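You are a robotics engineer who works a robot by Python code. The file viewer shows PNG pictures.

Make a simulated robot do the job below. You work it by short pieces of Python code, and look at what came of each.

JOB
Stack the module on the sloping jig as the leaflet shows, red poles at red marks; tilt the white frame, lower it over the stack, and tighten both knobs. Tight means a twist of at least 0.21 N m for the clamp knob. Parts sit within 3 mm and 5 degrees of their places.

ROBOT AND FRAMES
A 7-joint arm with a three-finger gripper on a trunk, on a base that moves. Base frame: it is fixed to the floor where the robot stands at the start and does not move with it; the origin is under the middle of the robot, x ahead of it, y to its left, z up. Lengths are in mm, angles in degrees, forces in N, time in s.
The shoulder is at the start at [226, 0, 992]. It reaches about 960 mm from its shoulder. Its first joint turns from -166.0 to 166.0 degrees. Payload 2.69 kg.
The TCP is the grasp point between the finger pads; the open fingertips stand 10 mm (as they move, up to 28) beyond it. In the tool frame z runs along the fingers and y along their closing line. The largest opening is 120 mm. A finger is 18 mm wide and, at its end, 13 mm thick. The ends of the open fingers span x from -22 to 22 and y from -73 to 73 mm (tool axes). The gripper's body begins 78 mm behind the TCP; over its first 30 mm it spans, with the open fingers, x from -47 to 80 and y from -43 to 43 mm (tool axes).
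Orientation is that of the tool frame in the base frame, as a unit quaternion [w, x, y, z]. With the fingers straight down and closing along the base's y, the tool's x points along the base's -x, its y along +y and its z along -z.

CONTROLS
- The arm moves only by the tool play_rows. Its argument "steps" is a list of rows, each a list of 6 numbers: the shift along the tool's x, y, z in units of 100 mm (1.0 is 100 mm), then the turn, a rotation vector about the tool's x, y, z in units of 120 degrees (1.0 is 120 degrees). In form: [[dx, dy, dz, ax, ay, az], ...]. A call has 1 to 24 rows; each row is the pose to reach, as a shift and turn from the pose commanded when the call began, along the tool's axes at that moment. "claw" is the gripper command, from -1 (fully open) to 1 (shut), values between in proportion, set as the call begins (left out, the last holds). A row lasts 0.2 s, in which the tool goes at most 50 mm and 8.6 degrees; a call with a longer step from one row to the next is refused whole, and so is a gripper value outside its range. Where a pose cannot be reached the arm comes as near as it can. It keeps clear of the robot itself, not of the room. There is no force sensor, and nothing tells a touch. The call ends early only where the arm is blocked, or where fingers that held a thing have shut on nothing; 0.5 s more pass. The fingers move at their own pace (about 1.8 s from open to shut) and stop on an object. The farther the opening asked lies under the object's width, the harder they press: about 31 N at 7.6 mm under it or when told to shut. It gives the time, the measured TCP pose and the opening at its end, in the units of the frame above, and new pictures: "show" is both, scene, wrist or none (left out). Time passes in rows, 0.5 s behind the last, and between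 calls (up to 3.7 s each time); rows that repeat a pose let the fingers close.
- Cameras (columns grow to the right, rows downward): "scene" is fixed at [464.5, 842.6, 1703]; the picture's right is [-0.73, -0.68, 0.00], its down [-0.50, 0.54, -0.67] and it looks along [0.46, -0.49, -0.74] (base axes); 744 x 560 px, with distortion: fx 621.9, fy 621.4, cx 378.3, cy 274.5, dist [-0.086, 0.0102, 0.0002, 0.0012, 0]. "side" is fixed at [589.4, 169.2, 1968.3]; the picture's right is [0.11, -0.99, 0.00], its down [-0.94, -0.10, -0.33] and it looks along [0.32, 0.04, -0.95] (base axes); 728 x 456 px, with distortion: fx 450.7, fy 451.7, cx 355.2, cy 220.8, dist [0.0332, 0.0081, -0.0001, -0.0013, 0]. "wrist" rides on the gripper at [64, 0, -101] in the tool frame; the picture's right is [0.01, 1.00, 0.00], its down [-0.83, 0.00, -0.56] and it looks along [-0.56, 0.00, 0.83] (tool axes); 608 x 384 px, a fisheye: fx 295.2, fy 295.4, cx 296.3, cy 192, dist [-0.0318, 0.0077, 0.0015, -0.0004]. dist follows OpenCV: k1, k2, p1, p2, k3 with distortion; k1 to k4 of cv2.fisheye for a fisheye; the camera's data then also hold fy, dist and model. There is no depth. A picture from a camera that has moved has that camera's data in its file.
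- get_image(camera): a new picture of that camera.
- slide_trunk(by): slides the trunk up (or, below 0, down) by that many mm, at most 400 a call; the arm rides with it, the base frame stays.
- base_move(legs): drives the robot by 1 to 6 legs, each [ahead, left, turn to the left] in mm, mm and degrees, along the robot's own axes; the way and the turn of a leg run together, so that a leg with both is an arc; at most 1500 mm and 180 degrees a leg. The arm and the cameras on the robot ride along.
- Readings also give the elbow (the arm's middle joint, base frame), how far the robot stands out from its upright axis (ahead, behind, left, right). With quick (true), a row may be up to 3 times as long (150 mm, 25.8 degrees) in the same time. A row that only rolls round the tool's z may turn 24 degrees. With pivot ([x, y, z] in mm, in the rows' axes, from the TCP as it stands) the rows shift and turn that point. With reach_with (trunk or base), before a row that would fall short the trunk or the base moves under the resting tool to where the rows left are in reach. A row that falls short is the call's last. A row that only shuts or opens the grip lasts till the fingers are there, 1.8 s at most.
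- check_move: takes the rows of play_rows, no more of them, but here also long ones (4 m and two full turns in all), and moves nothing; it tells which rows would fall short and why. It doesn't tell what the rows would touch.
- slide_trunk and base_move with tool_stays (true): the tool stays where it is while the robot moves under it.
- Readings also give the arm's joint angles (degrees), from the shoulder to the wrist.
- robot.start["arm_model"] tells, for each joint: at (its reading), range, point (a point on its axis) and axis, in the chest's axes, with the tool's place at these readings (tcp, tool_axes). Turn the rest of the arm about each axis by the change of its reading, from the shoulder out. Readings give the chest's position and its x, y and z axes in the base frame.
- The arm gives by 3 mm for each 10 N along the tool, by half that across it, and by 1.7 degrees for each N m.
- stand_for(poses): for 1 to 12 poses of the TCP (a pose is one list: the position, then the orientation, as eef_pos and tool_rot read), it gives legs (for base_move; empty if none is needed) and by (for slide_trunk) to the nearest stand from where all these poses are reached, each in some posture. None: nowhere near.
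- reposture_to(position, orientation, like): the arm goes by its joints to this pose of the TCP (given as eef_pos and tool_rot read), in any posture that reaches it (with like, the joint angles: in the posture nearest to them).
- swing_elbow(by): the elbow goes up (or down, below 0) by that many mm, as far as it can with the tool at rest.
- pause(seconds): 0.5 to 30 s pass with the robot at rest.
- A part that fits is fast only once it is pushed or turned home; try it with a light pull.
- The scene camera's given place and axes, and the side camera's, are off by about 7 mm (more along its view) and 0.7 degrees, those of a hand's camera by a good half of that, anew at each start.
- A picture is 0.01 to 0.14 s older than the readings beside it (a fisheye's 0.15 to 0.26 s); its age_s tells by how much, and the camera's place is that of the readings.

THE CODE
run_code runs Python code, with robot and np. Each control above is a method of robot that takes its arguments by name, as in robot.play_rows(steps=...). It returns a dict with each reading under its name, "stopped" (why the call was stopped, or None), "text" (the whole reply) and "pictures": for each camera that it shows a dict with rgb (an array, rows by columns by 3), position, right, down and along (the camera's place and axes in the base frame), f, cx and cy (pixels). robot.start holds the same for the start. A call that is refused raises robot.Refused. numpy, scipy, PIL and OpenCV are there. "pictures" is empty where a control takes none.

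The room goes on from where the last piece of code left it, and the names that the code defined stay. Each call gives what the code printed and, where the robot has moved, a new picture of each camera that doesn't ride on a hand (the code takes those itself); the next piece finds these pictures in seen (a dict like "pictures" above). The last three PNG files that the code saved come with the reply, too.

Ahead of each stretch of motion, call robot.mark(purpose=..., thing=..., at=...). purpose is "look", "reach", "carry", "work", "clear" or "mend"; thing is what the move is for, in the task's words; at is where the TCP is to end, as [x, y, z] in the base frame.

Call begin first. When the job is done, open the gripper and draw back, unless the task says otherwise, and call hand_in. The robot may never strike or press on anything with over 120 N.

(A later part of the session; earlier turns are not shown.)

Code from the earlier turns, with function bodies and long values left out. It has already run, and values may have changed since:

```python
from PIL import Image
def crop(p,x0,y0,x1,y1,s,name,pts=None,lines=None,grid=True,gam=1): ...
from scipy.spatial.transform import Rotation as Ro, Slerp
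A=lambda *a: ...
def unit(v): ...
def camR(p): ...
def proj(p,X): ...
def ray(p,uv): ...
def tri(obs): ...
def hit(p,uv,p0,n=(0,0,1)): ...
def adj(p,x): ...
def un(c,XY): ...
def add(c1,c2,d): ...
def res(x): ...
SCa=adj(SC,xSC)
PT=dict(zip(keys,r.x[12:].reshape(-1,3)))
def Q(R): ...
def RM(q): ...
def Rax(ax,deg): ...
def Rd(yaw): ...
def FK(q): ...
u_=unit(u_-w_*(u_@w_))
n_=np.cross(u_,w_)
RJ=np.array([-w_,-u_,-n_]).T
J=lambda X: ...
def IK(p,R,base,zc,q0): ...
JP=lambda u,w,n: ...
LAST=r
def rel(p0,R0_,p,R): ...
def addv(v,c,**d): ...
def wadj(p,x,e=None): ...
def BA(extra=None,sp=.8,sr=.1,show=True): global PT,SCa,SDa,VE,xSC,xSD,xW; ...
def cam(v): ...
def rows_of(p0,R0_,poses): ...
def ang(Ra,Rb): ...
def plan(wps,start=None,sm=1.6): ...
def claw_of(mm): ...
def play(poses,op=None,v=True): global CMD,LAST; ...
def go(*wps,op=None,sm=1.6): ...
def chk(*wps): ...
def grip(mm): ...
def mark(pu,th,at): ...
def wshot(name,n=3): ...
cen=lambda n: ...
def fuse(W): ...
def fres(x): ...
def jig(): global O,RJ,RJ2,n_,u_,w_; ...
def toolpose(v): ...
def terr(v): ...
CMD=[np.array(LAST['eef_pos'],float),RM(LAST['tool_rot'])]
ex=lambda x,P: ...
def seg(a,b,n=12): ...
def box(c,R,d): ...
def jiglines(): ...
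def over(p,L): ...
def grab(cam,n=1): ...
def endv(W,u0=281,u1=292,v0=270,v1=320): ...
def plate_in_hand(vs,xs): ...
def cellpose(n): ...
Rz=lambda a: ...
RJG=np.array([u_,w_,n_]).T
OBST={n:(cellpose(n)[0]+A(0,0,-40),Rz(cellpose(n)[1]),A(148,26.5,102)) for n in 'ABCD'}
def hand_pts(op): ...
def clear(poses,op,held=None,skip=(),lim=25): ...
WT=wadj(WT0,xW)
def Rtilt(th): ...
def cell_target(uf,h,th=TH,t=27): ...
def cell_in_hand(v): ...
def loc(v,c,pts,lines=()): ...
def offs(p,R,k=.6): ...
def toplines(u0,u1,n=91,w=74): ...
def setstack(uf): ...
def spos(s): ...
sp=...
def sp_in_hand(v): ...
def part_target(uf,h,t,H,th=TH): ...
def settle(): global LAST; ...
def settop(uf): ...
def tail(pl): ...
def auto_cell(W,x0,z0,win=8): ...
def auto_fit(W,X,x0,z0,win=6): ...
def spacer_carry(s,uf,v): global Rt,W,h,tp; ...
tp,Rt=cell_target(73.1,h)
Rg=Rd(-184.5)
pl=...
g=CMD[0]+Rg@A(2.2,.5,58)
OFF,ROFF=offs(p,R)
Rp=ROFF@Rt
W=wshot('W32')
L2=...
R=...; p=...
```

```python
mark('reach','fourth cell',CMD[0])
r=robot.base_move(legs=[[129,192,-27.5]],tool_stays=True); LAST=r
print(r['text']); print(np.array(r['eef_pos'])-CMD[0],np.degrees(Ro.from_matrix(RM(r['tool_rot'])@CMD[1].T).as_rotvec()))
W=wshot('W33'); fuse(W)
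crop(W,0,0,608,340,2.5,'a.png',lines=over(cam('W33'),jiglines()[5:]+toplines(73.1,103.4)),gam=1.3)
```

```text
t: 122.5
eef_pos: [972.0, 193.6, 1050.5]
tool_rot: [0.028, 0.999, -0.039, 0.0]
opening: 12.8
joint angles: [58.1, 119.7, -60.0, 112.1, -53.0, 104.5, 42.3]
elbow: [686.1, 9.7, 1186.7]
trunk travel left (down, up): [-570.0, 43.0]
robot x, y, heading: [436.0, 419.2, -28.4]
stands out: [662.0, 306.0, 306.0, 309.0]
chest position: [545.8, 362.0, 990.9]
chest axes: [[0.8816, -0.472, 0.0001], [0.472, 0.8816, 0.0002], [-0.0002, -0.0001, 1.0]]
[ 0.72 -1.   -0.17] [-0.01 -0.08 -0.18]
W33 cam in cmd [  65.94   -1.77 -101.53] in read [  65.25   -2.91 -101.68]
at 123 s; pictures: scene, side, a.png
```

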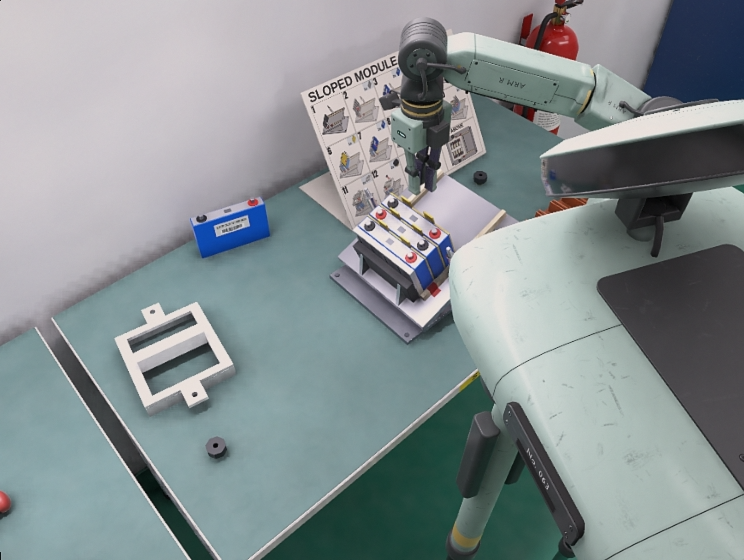

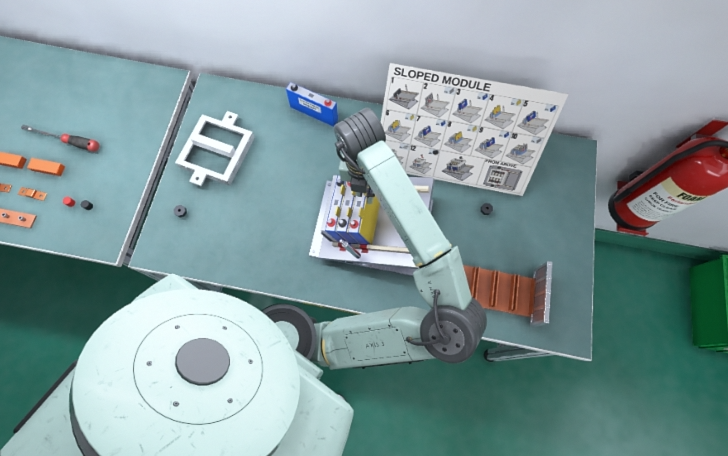

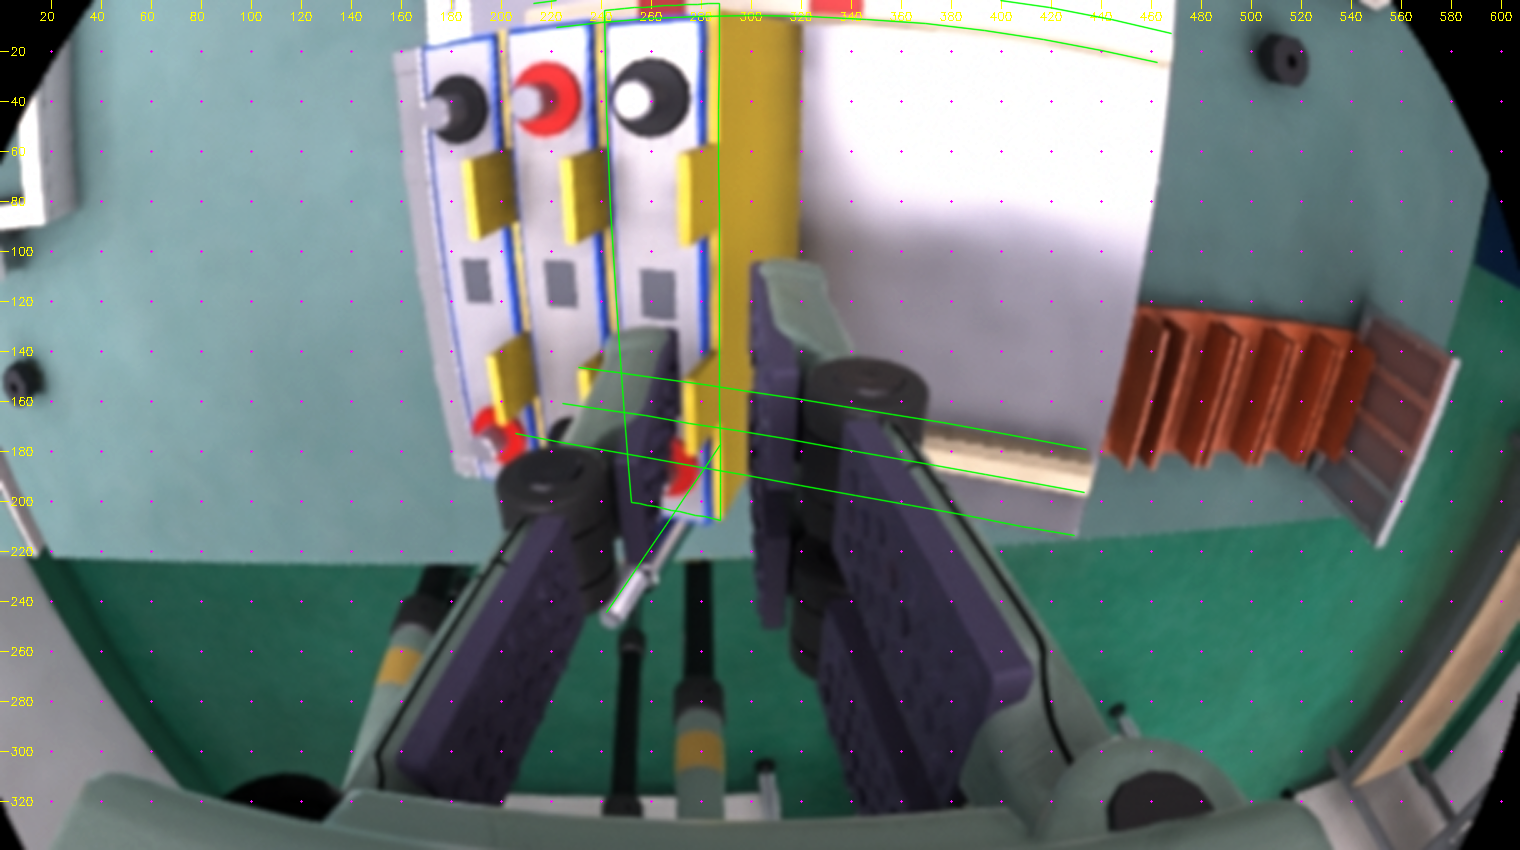

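```python
p,R=loc('W33',(0,0,2.5),[('r_hn',(1075,537)),('K2',(1292,61)),('K1',(19,383)),('E2_fr',(1461,363)),('E2_nr',(1383,547)),((26,0,91.3),(477,281)),((56.3,0,91.3),(561,283)),((86.6,-.4,91.3),(658,294)),('pn_t',(610,619))])
CMD[0]=CMD[0]+A(1.3,0,0)
c,az=cellpose('A'); Rg=Rd(az-180); g=c+A(0,0,-5)
p0,R0_=CMD; S=Slerp([0,1],Ro.from_matrix([R0_,Rg]))
wps=[(A(1130,330,1035),S(.5).as_matrix(),40),(g+A(-15,-3,92),S(.97).as_matrix(),40),(g+A(0,0,50),Rg,20)]
chk(*wps,(g,Rg)); pl=tail(plan(wps,sm=2))
if clear(pl,46,lim=70)>3:
    mark('reach','fourth cell',g); play(pl,46); print(LAST['elbow'])
    W=wshot('W34'); fuse(W); h,e=auto_cell(W,0,45)
    crop(W,0,0,608,340,2.5,'a.png',lines=over(WT,box(A(0,.5,45),np.eye(3),A(148,27,0))+box(A(0,.5,45),np.eye(3),A(14,10,0))))
```

```text
res [-0.7, 0.5, 0.1, -0.2, -1.1, 1.1, 0.2, -0.2, 0.0, 0.5, 0.6, -0.7, 0.3, 0.3, 0.2, -0.5, -0.5, -0.1]
W33 tool-cmd [ 3.35 -0.27  0.39] [ 0.15 -0.04 -0.48]
tool in jig [129.29   3.93 169.39]
every row is in reach
rows 18 clearance {'stack': (51.9, 3), 'tabs': (34.0, 3), 'poles': (41.5, 4), 'postf': (39.8, 5), 'A': (11.2, 18)}
t 126.4 rows 18 cmd [1303.99  378.91  933.52] err [ 2.01 -0.11  0.08] rot [ 0.07 -0.09 -0.04] open 45.7 q [-12. 109. -99.  42. -70.  98. 136.] chest 991.8
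[973.7, 252.5, 1106.8]
W34 cam in cmd [  62.61   -0.11 -100.78] in read [  63.04    1.67 -100.81]
cell x,z [ 0.41 45.58] res [-0.67  0.58  0.32  0.26 -0.6 ]
at 126 s; pictures: scene, side, a.png
```

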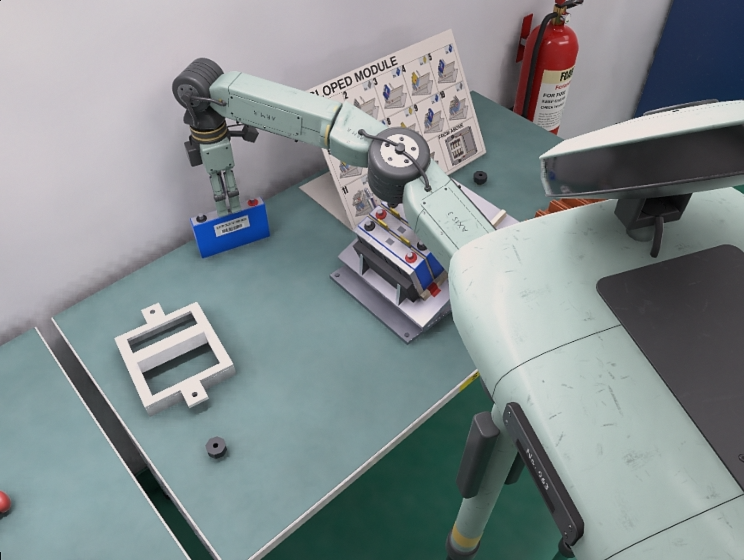

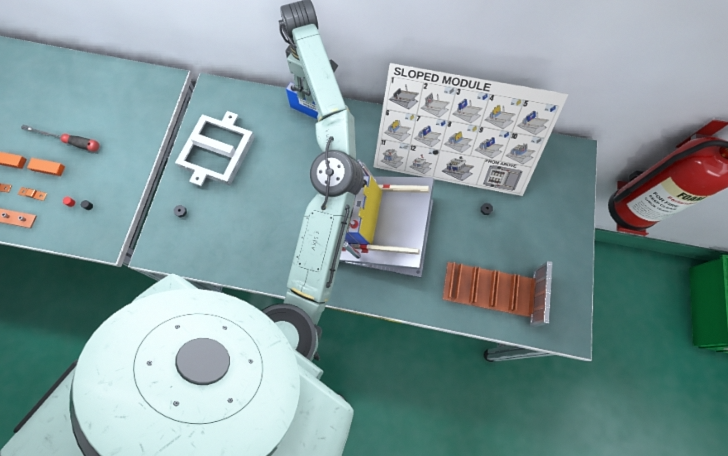

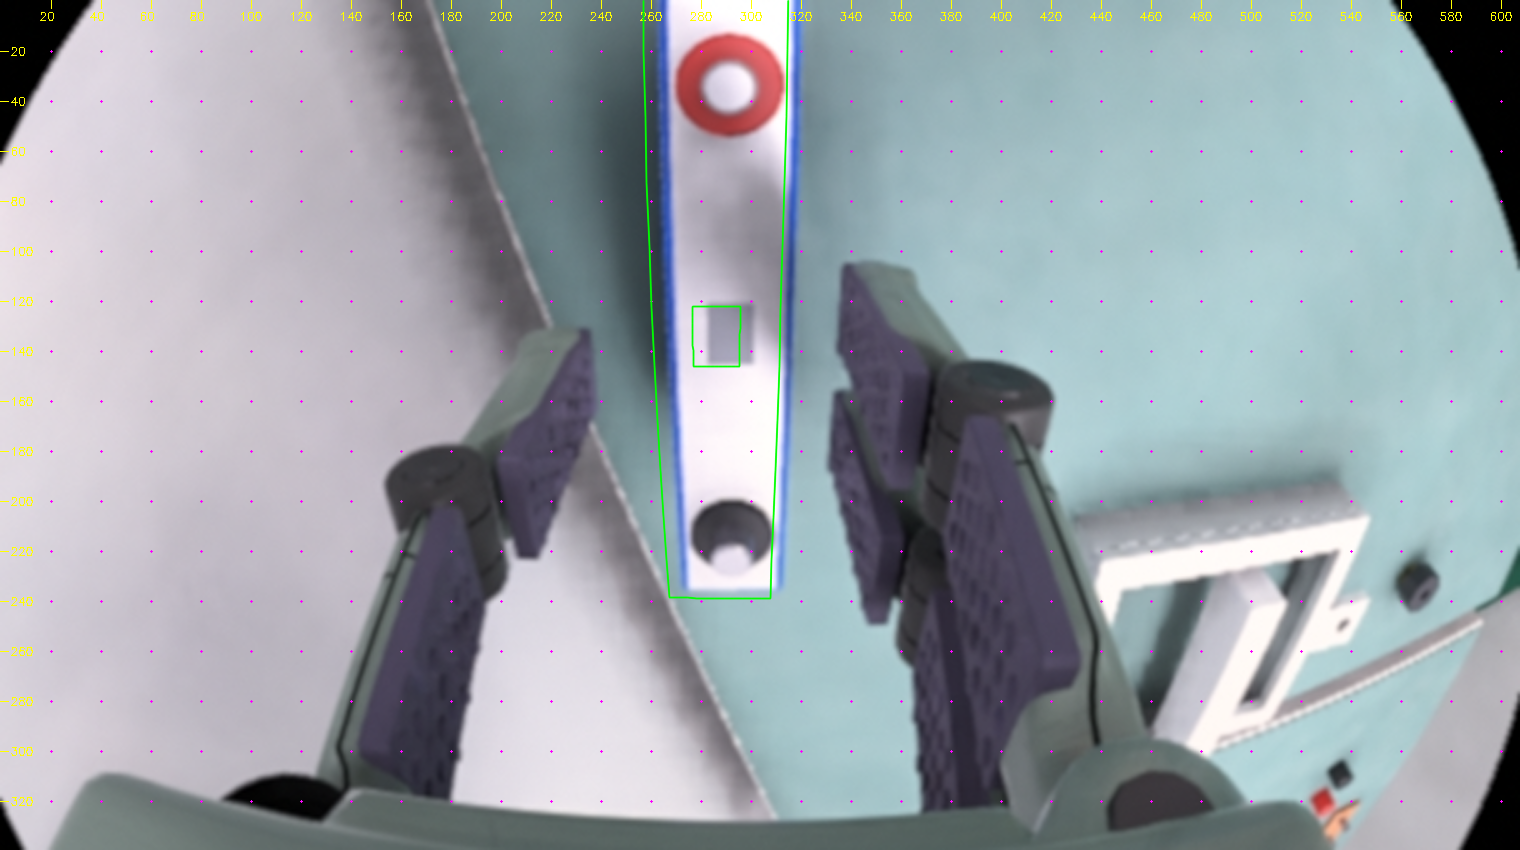

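```python
CMD[0]=CMD[0]+A(1.8,0,0)
g=CMD[0]+Rg@A(h[0],2.9,h[1]+5)
go((g,Rg,14)); print(LAST['elbow']); grip(0)
W=wshot('W35'); h,e=auto_cell(W,0,-6); assert e<1.5 and 25<LAST['opening']<29
tp,Rt=cell_target(103.4,h); print(J(tp))
p0,R0_=CMD; S=Slerp([0,1],Ro.from_matrix([R0_,Rt]))
wps=[(p0+A(-2,0,22),R0_,13),(A(1170,365,1015),S(.45).as_matrix(),32),(A(1020,285,1082),S(.9).as_matrix(),34),(tp+u_*25+n_*108,Rt,32),(tp+u_*7+n_*24,Rt,24)]
chk(*wps); pl=tail(plan(wps,sm=2.5))
if clear(pl,27,(A(0,0,45.5+h[1]),A(148,27,91)),skip=('A','table'),lim=40)>4 and len(pl)<=24:
    mark('carry','fourth cell',tp); play(pl)
    W=wshot('W36'); fuse(W); auto_cell(W,*h)
    crop(W,0,0,608,340,2.5,'a.png',lines=over(cam('W36'),jiglines()[5:]+toplines(73.1,103.4)),gam=1.3)
```

```text
t 128.0 rows 6 cmd [1302.92  379.53  882.95] err [ 0.48 -1.43  0.75] rot [ 0.07 -0.09 -0.04] open 45.7 q [  -9.  106. -100.   50.  -71.   93.  140.] chest 991.8
[973.1, 230.8, 1089.5]
t 128.9 rows 1 cmd [1302.92  379.53  882.95] err [ 0.18 -1.13  0.65] rot [ 0.07 -0.09  0.06] open 27.2 q [  -9.  106. -100.   50.  -71.   93.  140.] chest 991.8
W35 cam in cmd [  64.5     0.63 -100.85] in read [  63.33    1.13 -100.31]
cell x,z [-0.45 -6.14] res [ 0.22 -0.48  0.43  0.04 -0.22]
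[144.11   0.45  85.33]
every row is in reach
rows 25 clearance {'poles': (20.3, 19), 'postf': (20.2, 17), 'tabs': (11.2, 19), 'stack': (8.7, 25), 'railn': (7.9, 25), 'railf': (7.6, 25), 'ramp': (24.1, 25)}
at 129 s; pictures: scene, side
```

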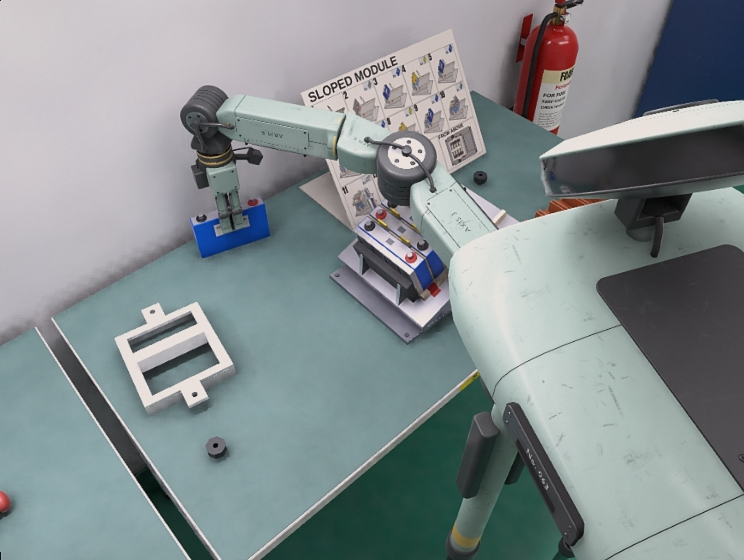

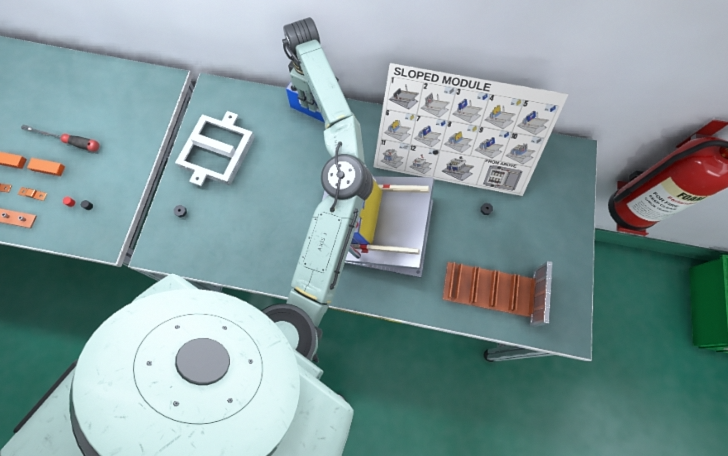

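```python
wps=[(p0+A(-2,0,22),S(.02).as_matrix(),13),(A(1170,365,1015),S(.44).as_matrix(),34),(A(1020,285,1085),S(.88).as_matrix(),35),(tp+u_*25+n_*110,Rt,34),(tp+u_*7+n_*24,Rt,24)]
chk(*wps); pl=tail(plan(wps,sm=2.4))
if clear(pl,27,(A(0,0,45.5+h[1]),A(148,27,91)),skip=('A','table'),lim=40)>4 and len(pl)<=24:
    mark('carry','fourth cell',tp); play(pl)
    W=wshot('W36'); fuse(W); auto_cell(W,*h)
    crop(W,0,0,608,340,2.5,'a.png',lines=over(cam('W36'),jiglines()[5:]+toplines(73.1,103.4)),gam=1.3)
```

```text
every row is in reach
rows 24 clearance {'postf': (22.6, 16), 'tabs': (12.7, 18), 'poles': (21.9, 24), 'stack': (8.7, 24), 'railn': (7.9, 24), 'railf': (7.6, 24), 'ramp': (24.1, 24)}
t 133.9 rows 24 cmd [ 967.89  152.63 1002.99] err [-2.19  1.17 -0.09] rot [ 0.26 -0.25 -0.13] open 27.2 q [ 60. 109. -61. 116. -61. 107.  42.] chest 991.4
W36 cam in cmd [  60.65   -1.22 -101.94] in read [  63.32   -0.87 -101.72]
cell x,z [-0.38 -6.27] res [ 0.18 -0.41  0.37  0.07 -0.23]
at 134 s; pictures: scene, side, a.png
```

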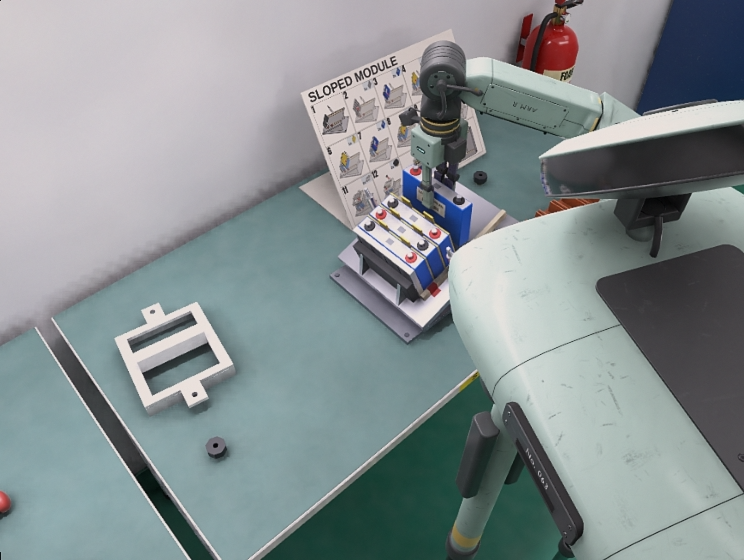

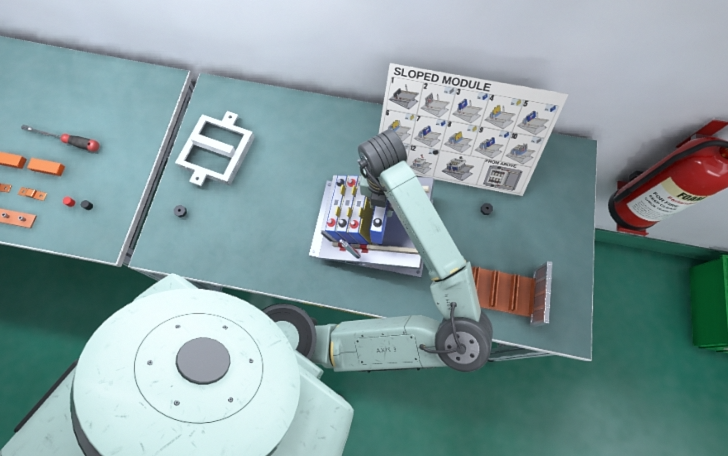

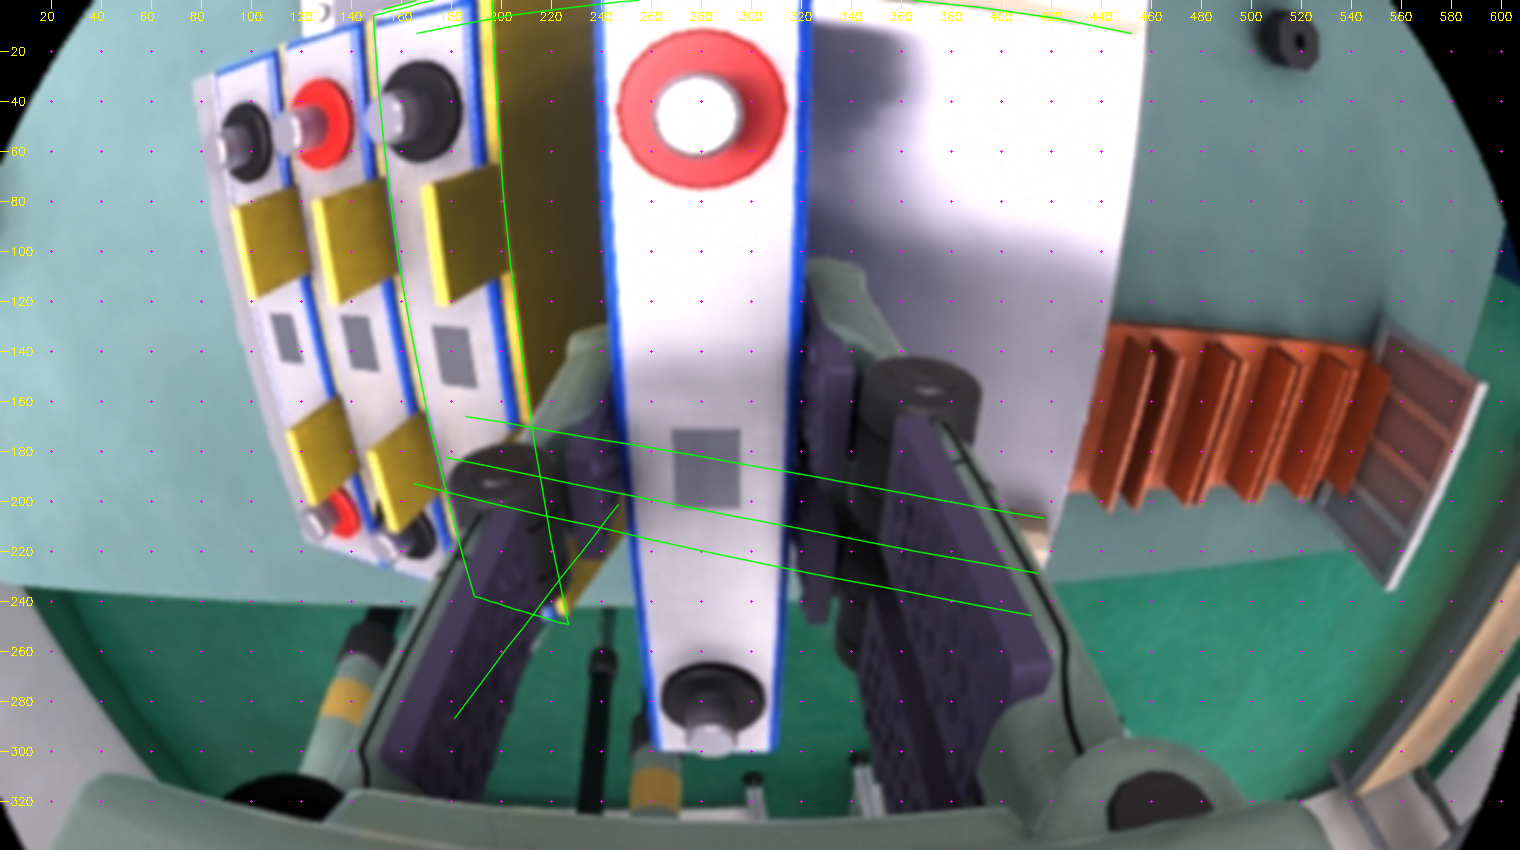

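```python
p,R=loc('W36',(0,0,2.5),[('K2',(1300,40)),('E2_fr',(1489,385)),('E2_nr',(1395,591)),((26,0,91.3),(287,338)),((56.3,0,91.3),(360,343)),((86.6,-.4,91.3),(454,357)),('b_lf',(322,12))])
OFF,ROFF=offs(p,R); print(OFF); assert np.linalg.norm(OFF)<3.6
Rp=ROFF@Rt
go((tp+OFF+u_*3+n_*15,Rp,6),(tp+OFF+u_*.3,Rp,6))
mark('clear','fourth cell',tp+n_*50)
grip(35)
del OBST['A']; setstack(130.4); settop(130.4); OBST['tabs']=(JP(71.4,0,100),RJG,A(64,78,20))
Rg=Rd(-184.5); g=cen('E2')+A(1.5,0,-4); p0=CMD[0]
wps=[(p0+n_*36,Rp,8),(p0+n_*56+u_*6,Rp,14),(A(910,-10,1020),Rg,42),(g+A(8,15,80),Rg,42),(g+A(0,0,46),Rg,20)]
chk(*wps,(g,Rg)); pl=tail(plan(wps,sm=1.8))
if clear(pl,35,skip=('stack','poles'))>2 and len(pl)<=24:
    mark('reach','second end plate',g); play(pl)
    W=wshot('W37'); fuse(W)
    crop(W,180,0,400,270,4,'a.png',lines=over(WT,box(A(0,.5,42),np.eye(3),A(148,12,0))))
    crop(grab('scene',3),335,170,475,315,6,'b.png',lines=over(SCa,toplines(103.4,130.4)),grid=False)
```

```text
res [0.1, -0.2, -0.1, 0.7, -0.0, 0.1, -0.1, -0.2, 0.2, 0.4, 0.4, -0.7, -1.1, 0.2]
W36 tool-cmd [-1.68  0.56 -0.03] [ 0.17 -0.17 -0.46]
tool in jig [150.7   -1.27 109.46]
[ 1.68 -0.56  0.03]
t 135.4 rows 6 cmd [969.38 149.62 978.22] err [-2.68 -0.12  1.08] rot [ 0.27  0.23 -0.08] open 27.2 q [ 60. 108. -64. 118. -64. 105.  41.] chest 991.6
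t 136.0 rows 1 cmd [969.38 149.62 978.22] err [-2.18  0.38 -0.12] rot [-0.09 -0.21 -0.07] open 35.1 q [ 60. 108. -64. 119. -64. 105.  41.] chest 991.5
every row is in reach
rows 22 clearance {'tabs': (3.8, 5), 'E2': (17.7, 22)}
t 140.6 rows 22 cmd [ 830.17 -261.5   936.92] err [-1.57 -0.2   1.28] rot [-0.12 -0.11  0.03] open 34.7 q [ 79. 104. -80.  69. -80. 104. -31.] chest 992.3
W37 cam in cmd [  59.57   -0.57 -101.18] in read [ 61.33  -0.68 -99.77]
at 141 s; pictures: scene, side, a.png, b.png
```

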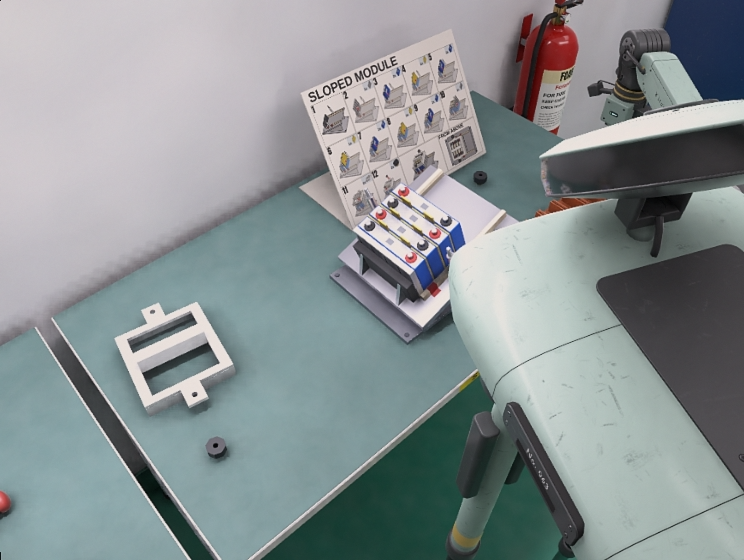

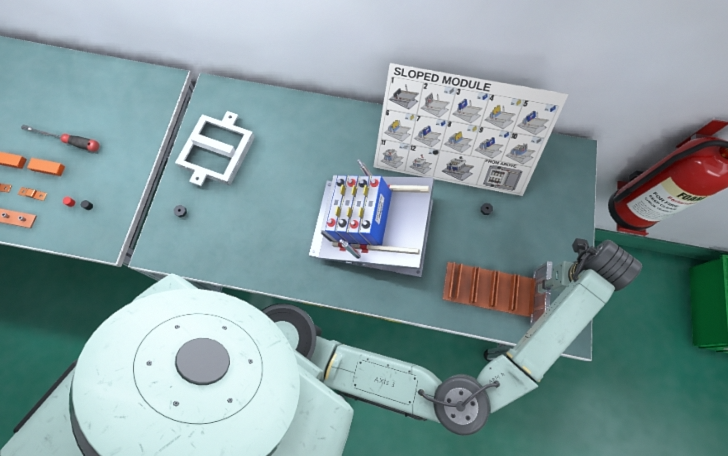

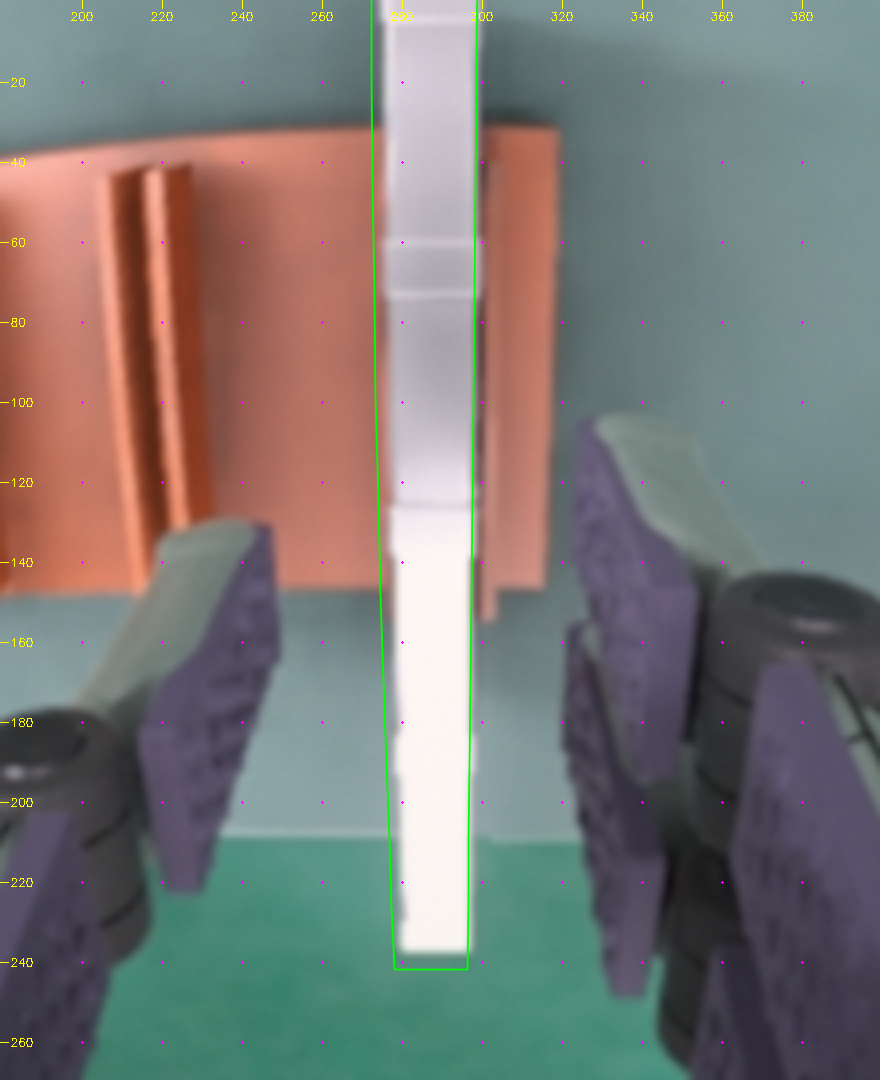

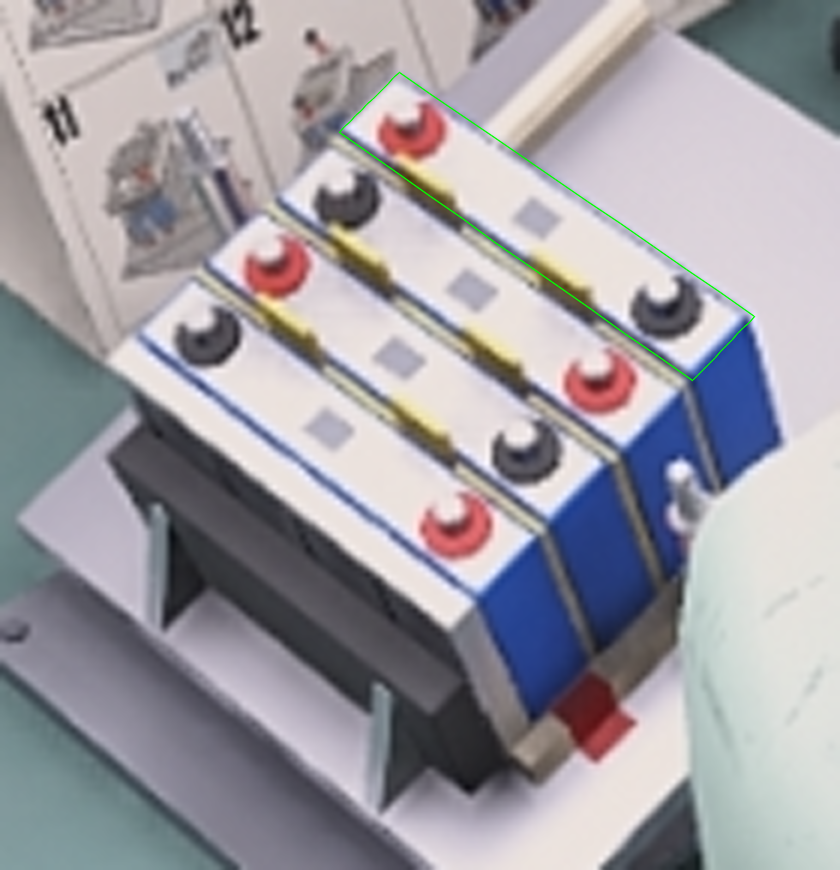

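```python
h=plate_in_hand([60,73,125.5,138.5,237.5],[38.8,31.7,3.5,-3.5,-74])
g=CMD[0]+Rg@A(h[0]-1,.6,h[1]+4.5)
go((g,Rg,14)); grip(0)
Wa=wshot('W38')
mark('carry','second end plate',JP(165,0,85))
go((g+A(0,0,20),Rg,8),sm=2)
Wb=wshot('W39')
Image.fromarray(np.hstack([crop(x,230,60,340,310,4,None) for x in (Wa,Wb)])).save('a.png')
```

```text
x,z [ 1.3  44.95  0.  ] [-0.46  0.39  0.46 -0.34 -0.08]
t 142.1 rows 6 cmd [ 830.42 -262.12  887.47] err [-2.22 -0.78  0.73] rot [-0.12 -0.11  0.03] open 34.7 q [ 80. 100. -83.  73. -83. 100. -30.] chest 992.3
t 143.1 rows 1 cmd [ 830.42 -262.12  887.47] err [-2.22 -0.78  0.73] rot [-0.23 -0.11  0.03] open 12.3 q [ 80. 100. -83.  73. -83. 100. -30.] chest 992.3
W38 cam in cmd [  61.53   -1.75 -101.63] in read [  63.9    -2.28 -100.77]
t 144.5 rows 5 cmd [ 830.42 -262.12  907.47] err [-3.42 -0.48 -1.47] rot [-0.12 -0.11  0.03] open 12.3 q [ 80. 101. -82.  71. -82. 101. -30.] chest 992.2
W39 cam in cmd [ 61.19  -1.02 -99.53] in read [  64.77   -1.54 -100.87]
at 145 s; pictures: scene, side, a.png
```

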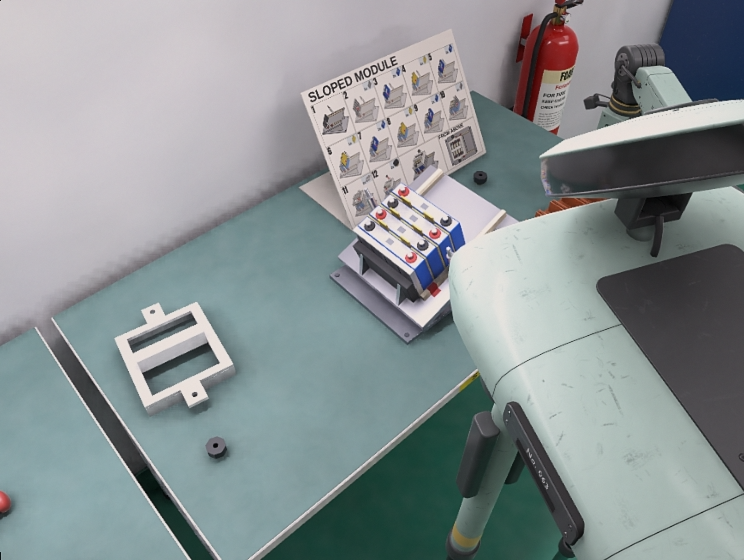

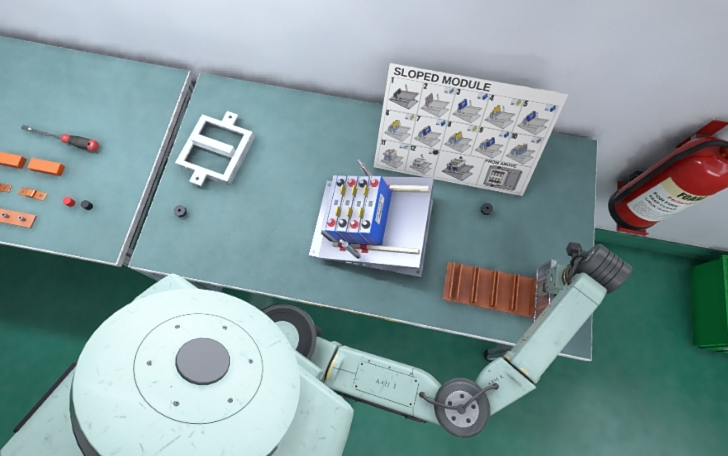

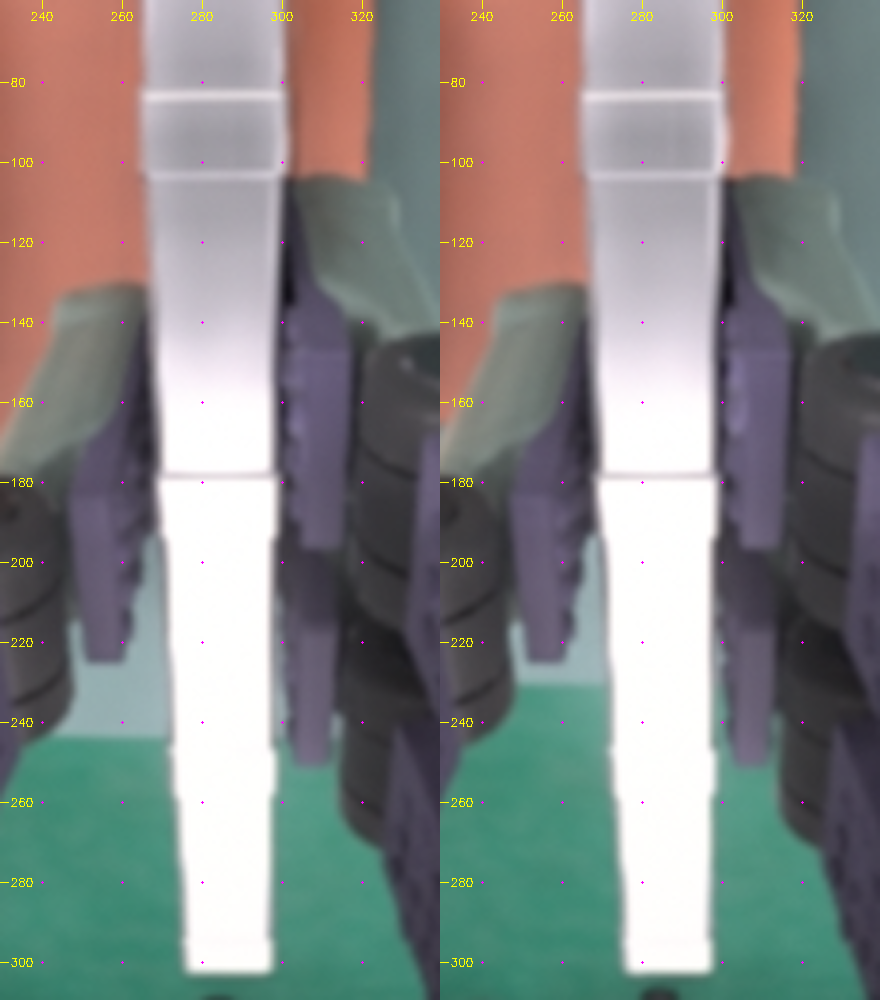

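```python
h=plate_in_hand([83.3,103.3,178.3,193.8,302.7],[38.8,31.7,3.5,-3.5,-74])
CMD[0]=CMD[0]+A(-1.8,0,0)
tp,Rt=part_target(130.2,h,12,91); print(J(tp))
p0,R0_=CMD
wps=[(p0+A(0,0,22),R0_,12),(p0+A(18,40,85),R0_,26),(A(925,-30,1055),R0_,30),(JP(215,0,122),Rt,28),(tp+u_*7+n_*24,Rt,22)]
chk(*wps); pl=tail(plan(wps,sm=2.5))
if clear(pl,12,(A(0,0,45.5+h[1]),A(148,12,91)),skip=('E2','table'),lim=30)>3 and len(pl)<=24:
    play(pl)
    W=wshot('W40'); fuse(W)
    crop(W,0,0,608,340,2.5,'a.png',lines=over(cam('W40'),jiglines()[5:]+toplines(103.4,130.4)),gam=1.3)
```

```text
x,z [ 0.7  -7.39  0.  ] [-0.48  0.48 -0.13  0.23 -0.18]
[162.66  -0.7   81.83]
every row is in reach
rows 23 clearance {'railn': (7.7, 23), 'railf': (7.9, 23), 'stack': (7.7, 23), 'ramp': (24.1, 23), 'poles': (21.1, 23)}
t 149.4 rows 23 cmd [ 965.3   134.22 1006.45] err [ 1.1  -1.92  0.45] rot [ 0.15 -0.14 -0.13] open 12.3 q [ 64. 114. -64. 115. -59. 103.  35.] chest 993.1
W40 cam in cmd [  64.33    1.08 -101.66] in read [  63.29   -1.21 -101.18]
at 149 s; pictures: scene, side, a.png
```

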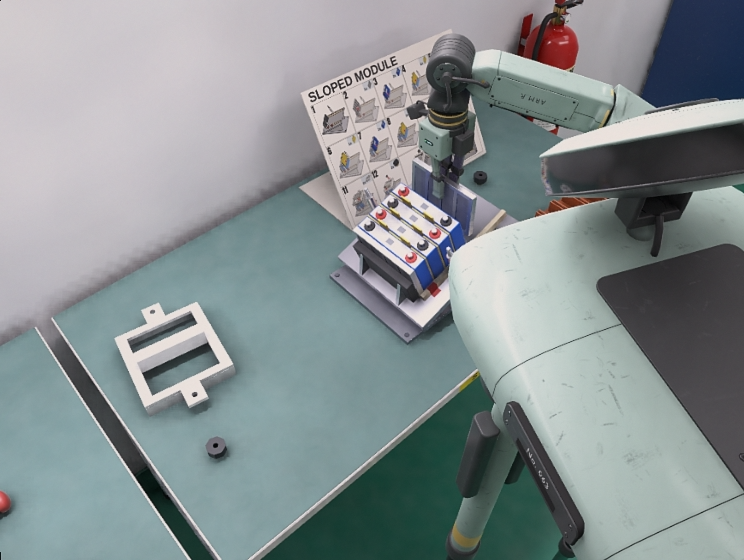

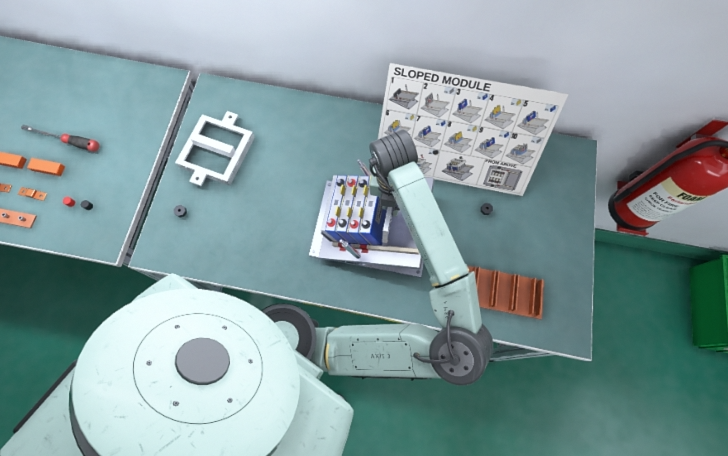

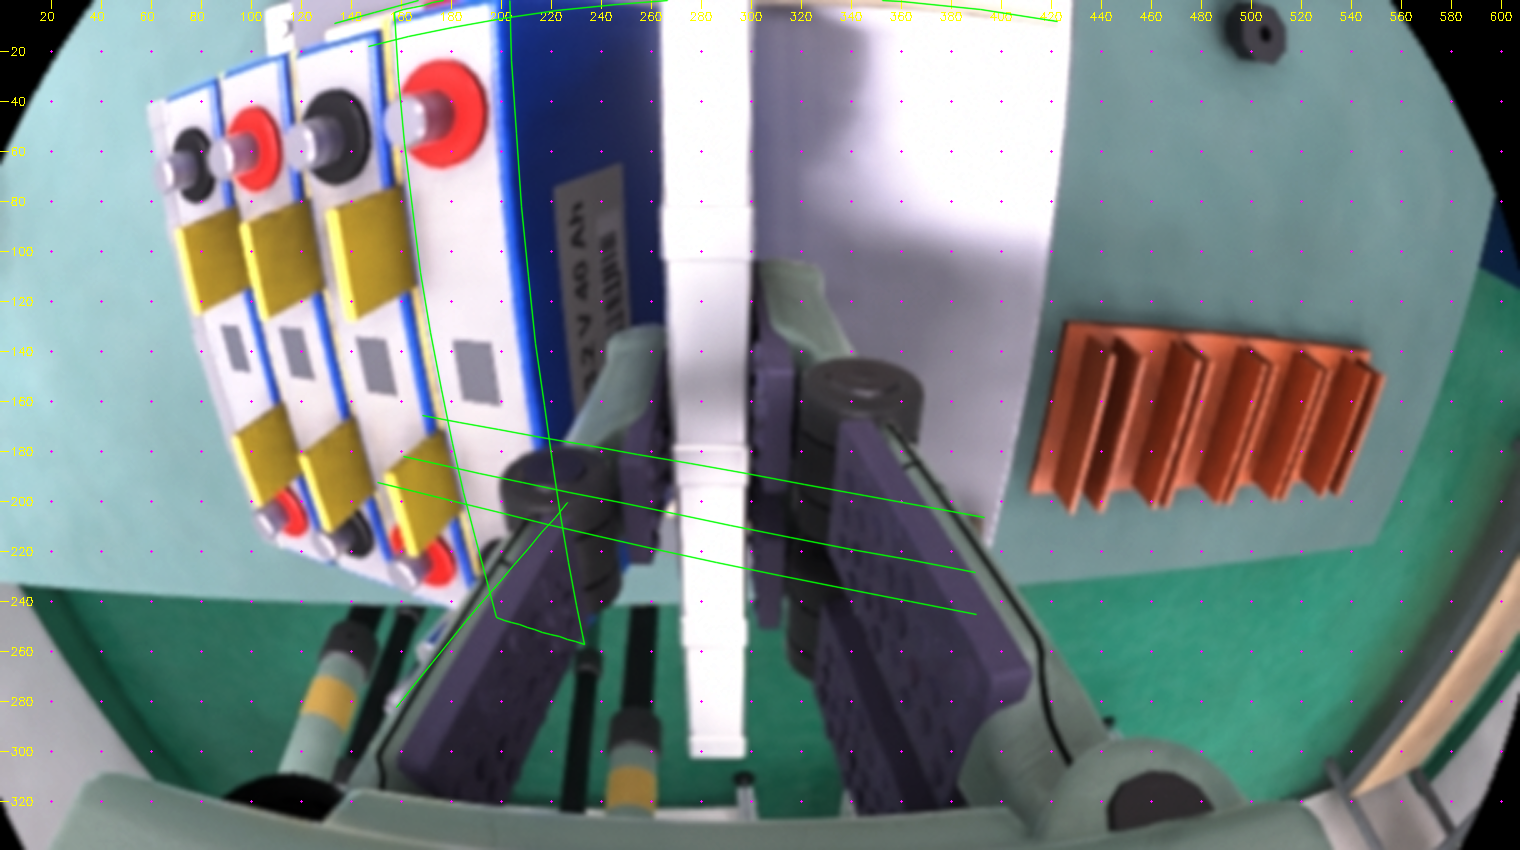

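```python
p,R=loc('W40',(0,0,2.5),[('K2',(1265,33)),((26,0,91.3),(236,349)),((56.2,0,91.3),(297,354)),((86.5,-.4,91.3),(376,366)),((116.7,0,91.3),(476,373))])
OFF,ROFF=offs(p,R); print(OFF); assert np.linalg.norm(OFF)<3.6
Rp=ROFF@Rt
go((tp+OFF+u_*3+n_*15,Rp,6),(tp+OFF+u_*.5,Rp,6))
mark('clear','second end plate',tp+n_*50)
grip(19)
del OBST['E2']; setstack(142.2); p0=CMD[0]
fc=cen('F'); print(fc,PT['F_hf'],PT['F_hn'])
wps=[(p0+n_*38,Rp,8),(p0+n_*72,Rp,16),(A(1000,275,1050),Rd(-140),30)]
pl=tail(plan(wps,sm=1.8))
if clear(pl,19,skip=('stack',))>4 and len(pl)<=24:
    mark('reach','white frame',fc+A(0,0,30)); play(pl)
    W=wshot('W41'); fuse(W)
    crop(W,0,0,608,340,2.5,'a.png',lines=over(cam('W41'),toplines(130.2,142.2)),gam=1.3)
```

```text
res [-0.1, -0.0, -0.3, -0.5, -0.1, 0.1, 0.0, -0.5, 0.4, 1.0]
W40 tool-cmd [ 1.38 -2.24 -0.  ] [ 0.06 -0.3  -0.35]
tool in jig [171.64   0.85 105.06]
[-1.38  2.24  0.  ]
t 151.1 rows 6 cmd [963.72 133.83 981.72] err [ 0.88 -0.13  0.48] rot [-0.27 -0.18 -0.12] open 12.3 q [ 65. 113. -66. 118. -61. 100.  36.] chest 993.1
t 151.6 rows 1 cmd [963.72 133.83 981.72] err [1.08 0.17 0.48] rot [-0.27 -0.18 -0.12] open 18.9 q [ 65. 113. -66. 118. -61. 100.  36.] chest 993.2
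[1144.46  635.36  828.15] [1245.2   610.9   828.17] [1044.15  660.41  828.15]
rows 16 clearance {'poles': (8.7, 6)}
t 155.0 rows 16 cmd [1000.  275. 1050.] err [-1.4 -1.1  0.5] rot [-0.22 -0.08 -0.01] open 18.9 q [ 43. 116. -59. 110. -54. 106.  12.] chest 993.1
W41 cam in cmd [  62.81   -2.51 -100.3 ] in read [ 64.45  -2.1  -99.9 ]
at 155 s; pictures: scene, side, a.png
```

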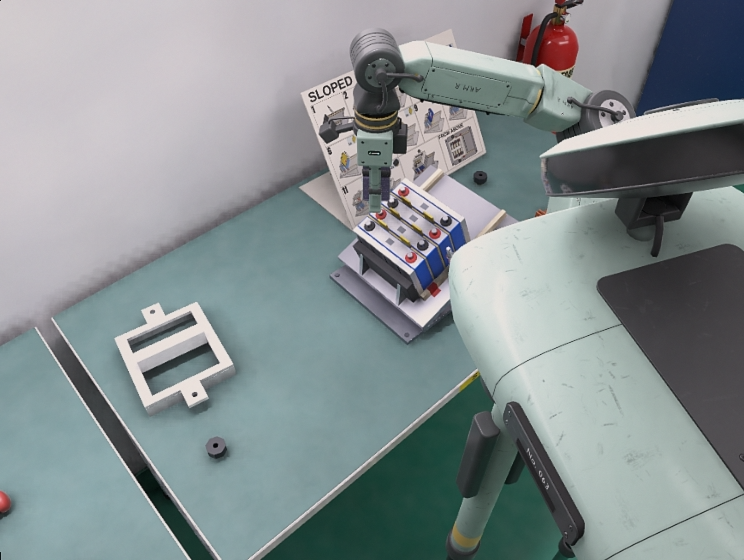

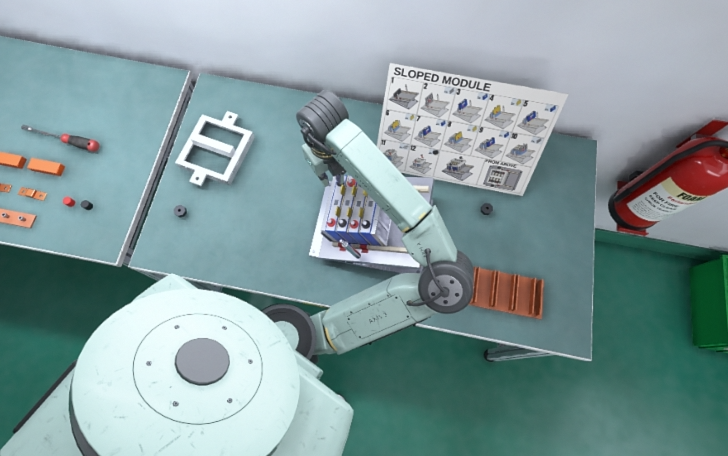

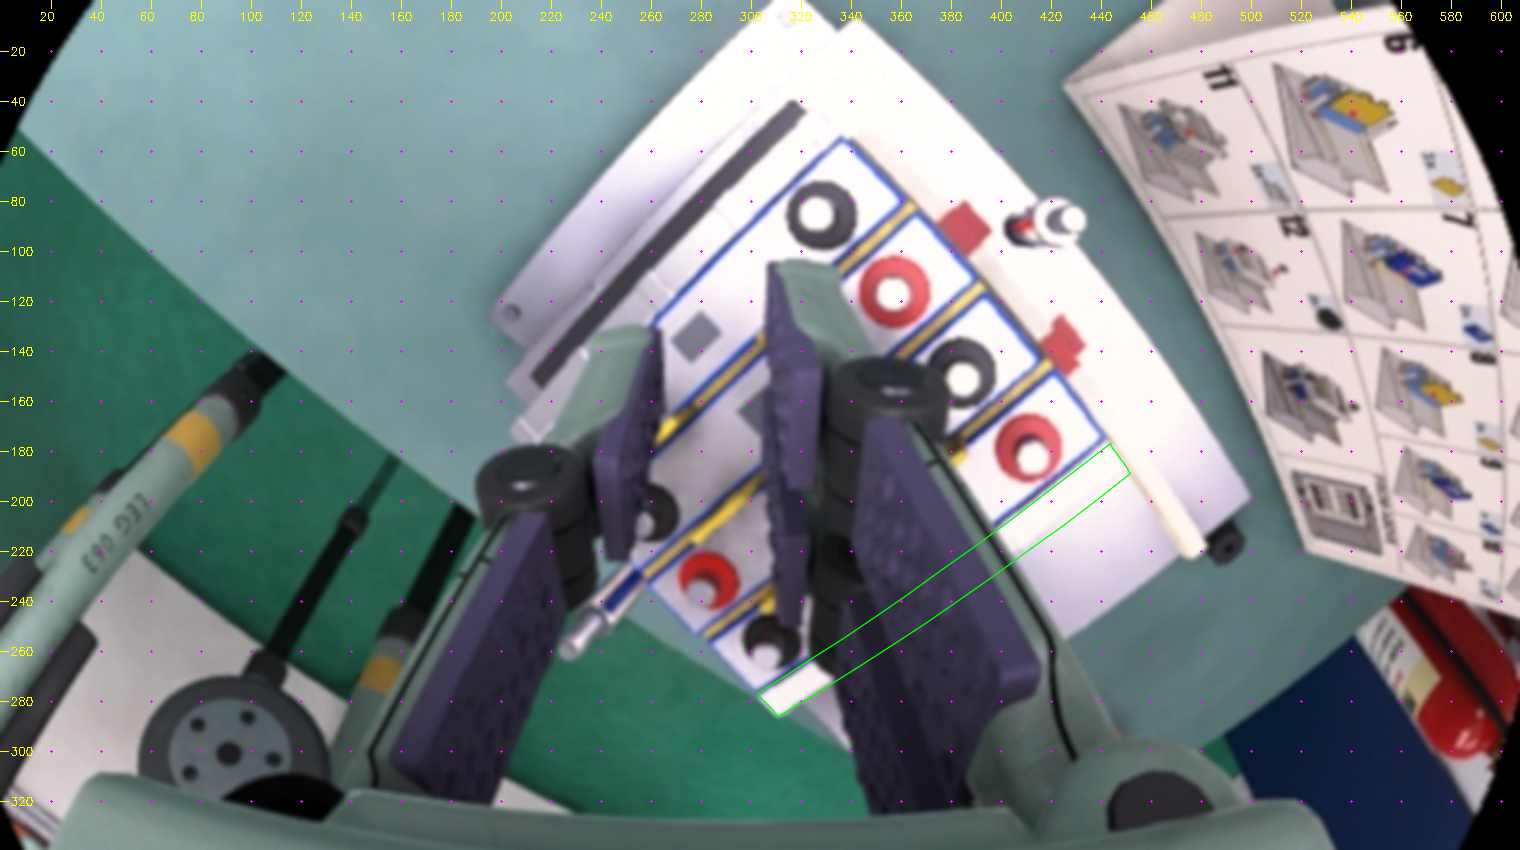

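```python
Wd=min([grab('wrist',1) for i in range(8)],key=lambda q:q['rgb'].mean())
crop(Wd,300,45,510,230,6,'a.png',gam=1.6); crop(W,190,115,340,295,6,'b.png')
crop(W,420,0,608,250,4.5,'c.png',grid=False)
```

```text
at 155 s; pictures: a.png, b.png, c.png
```

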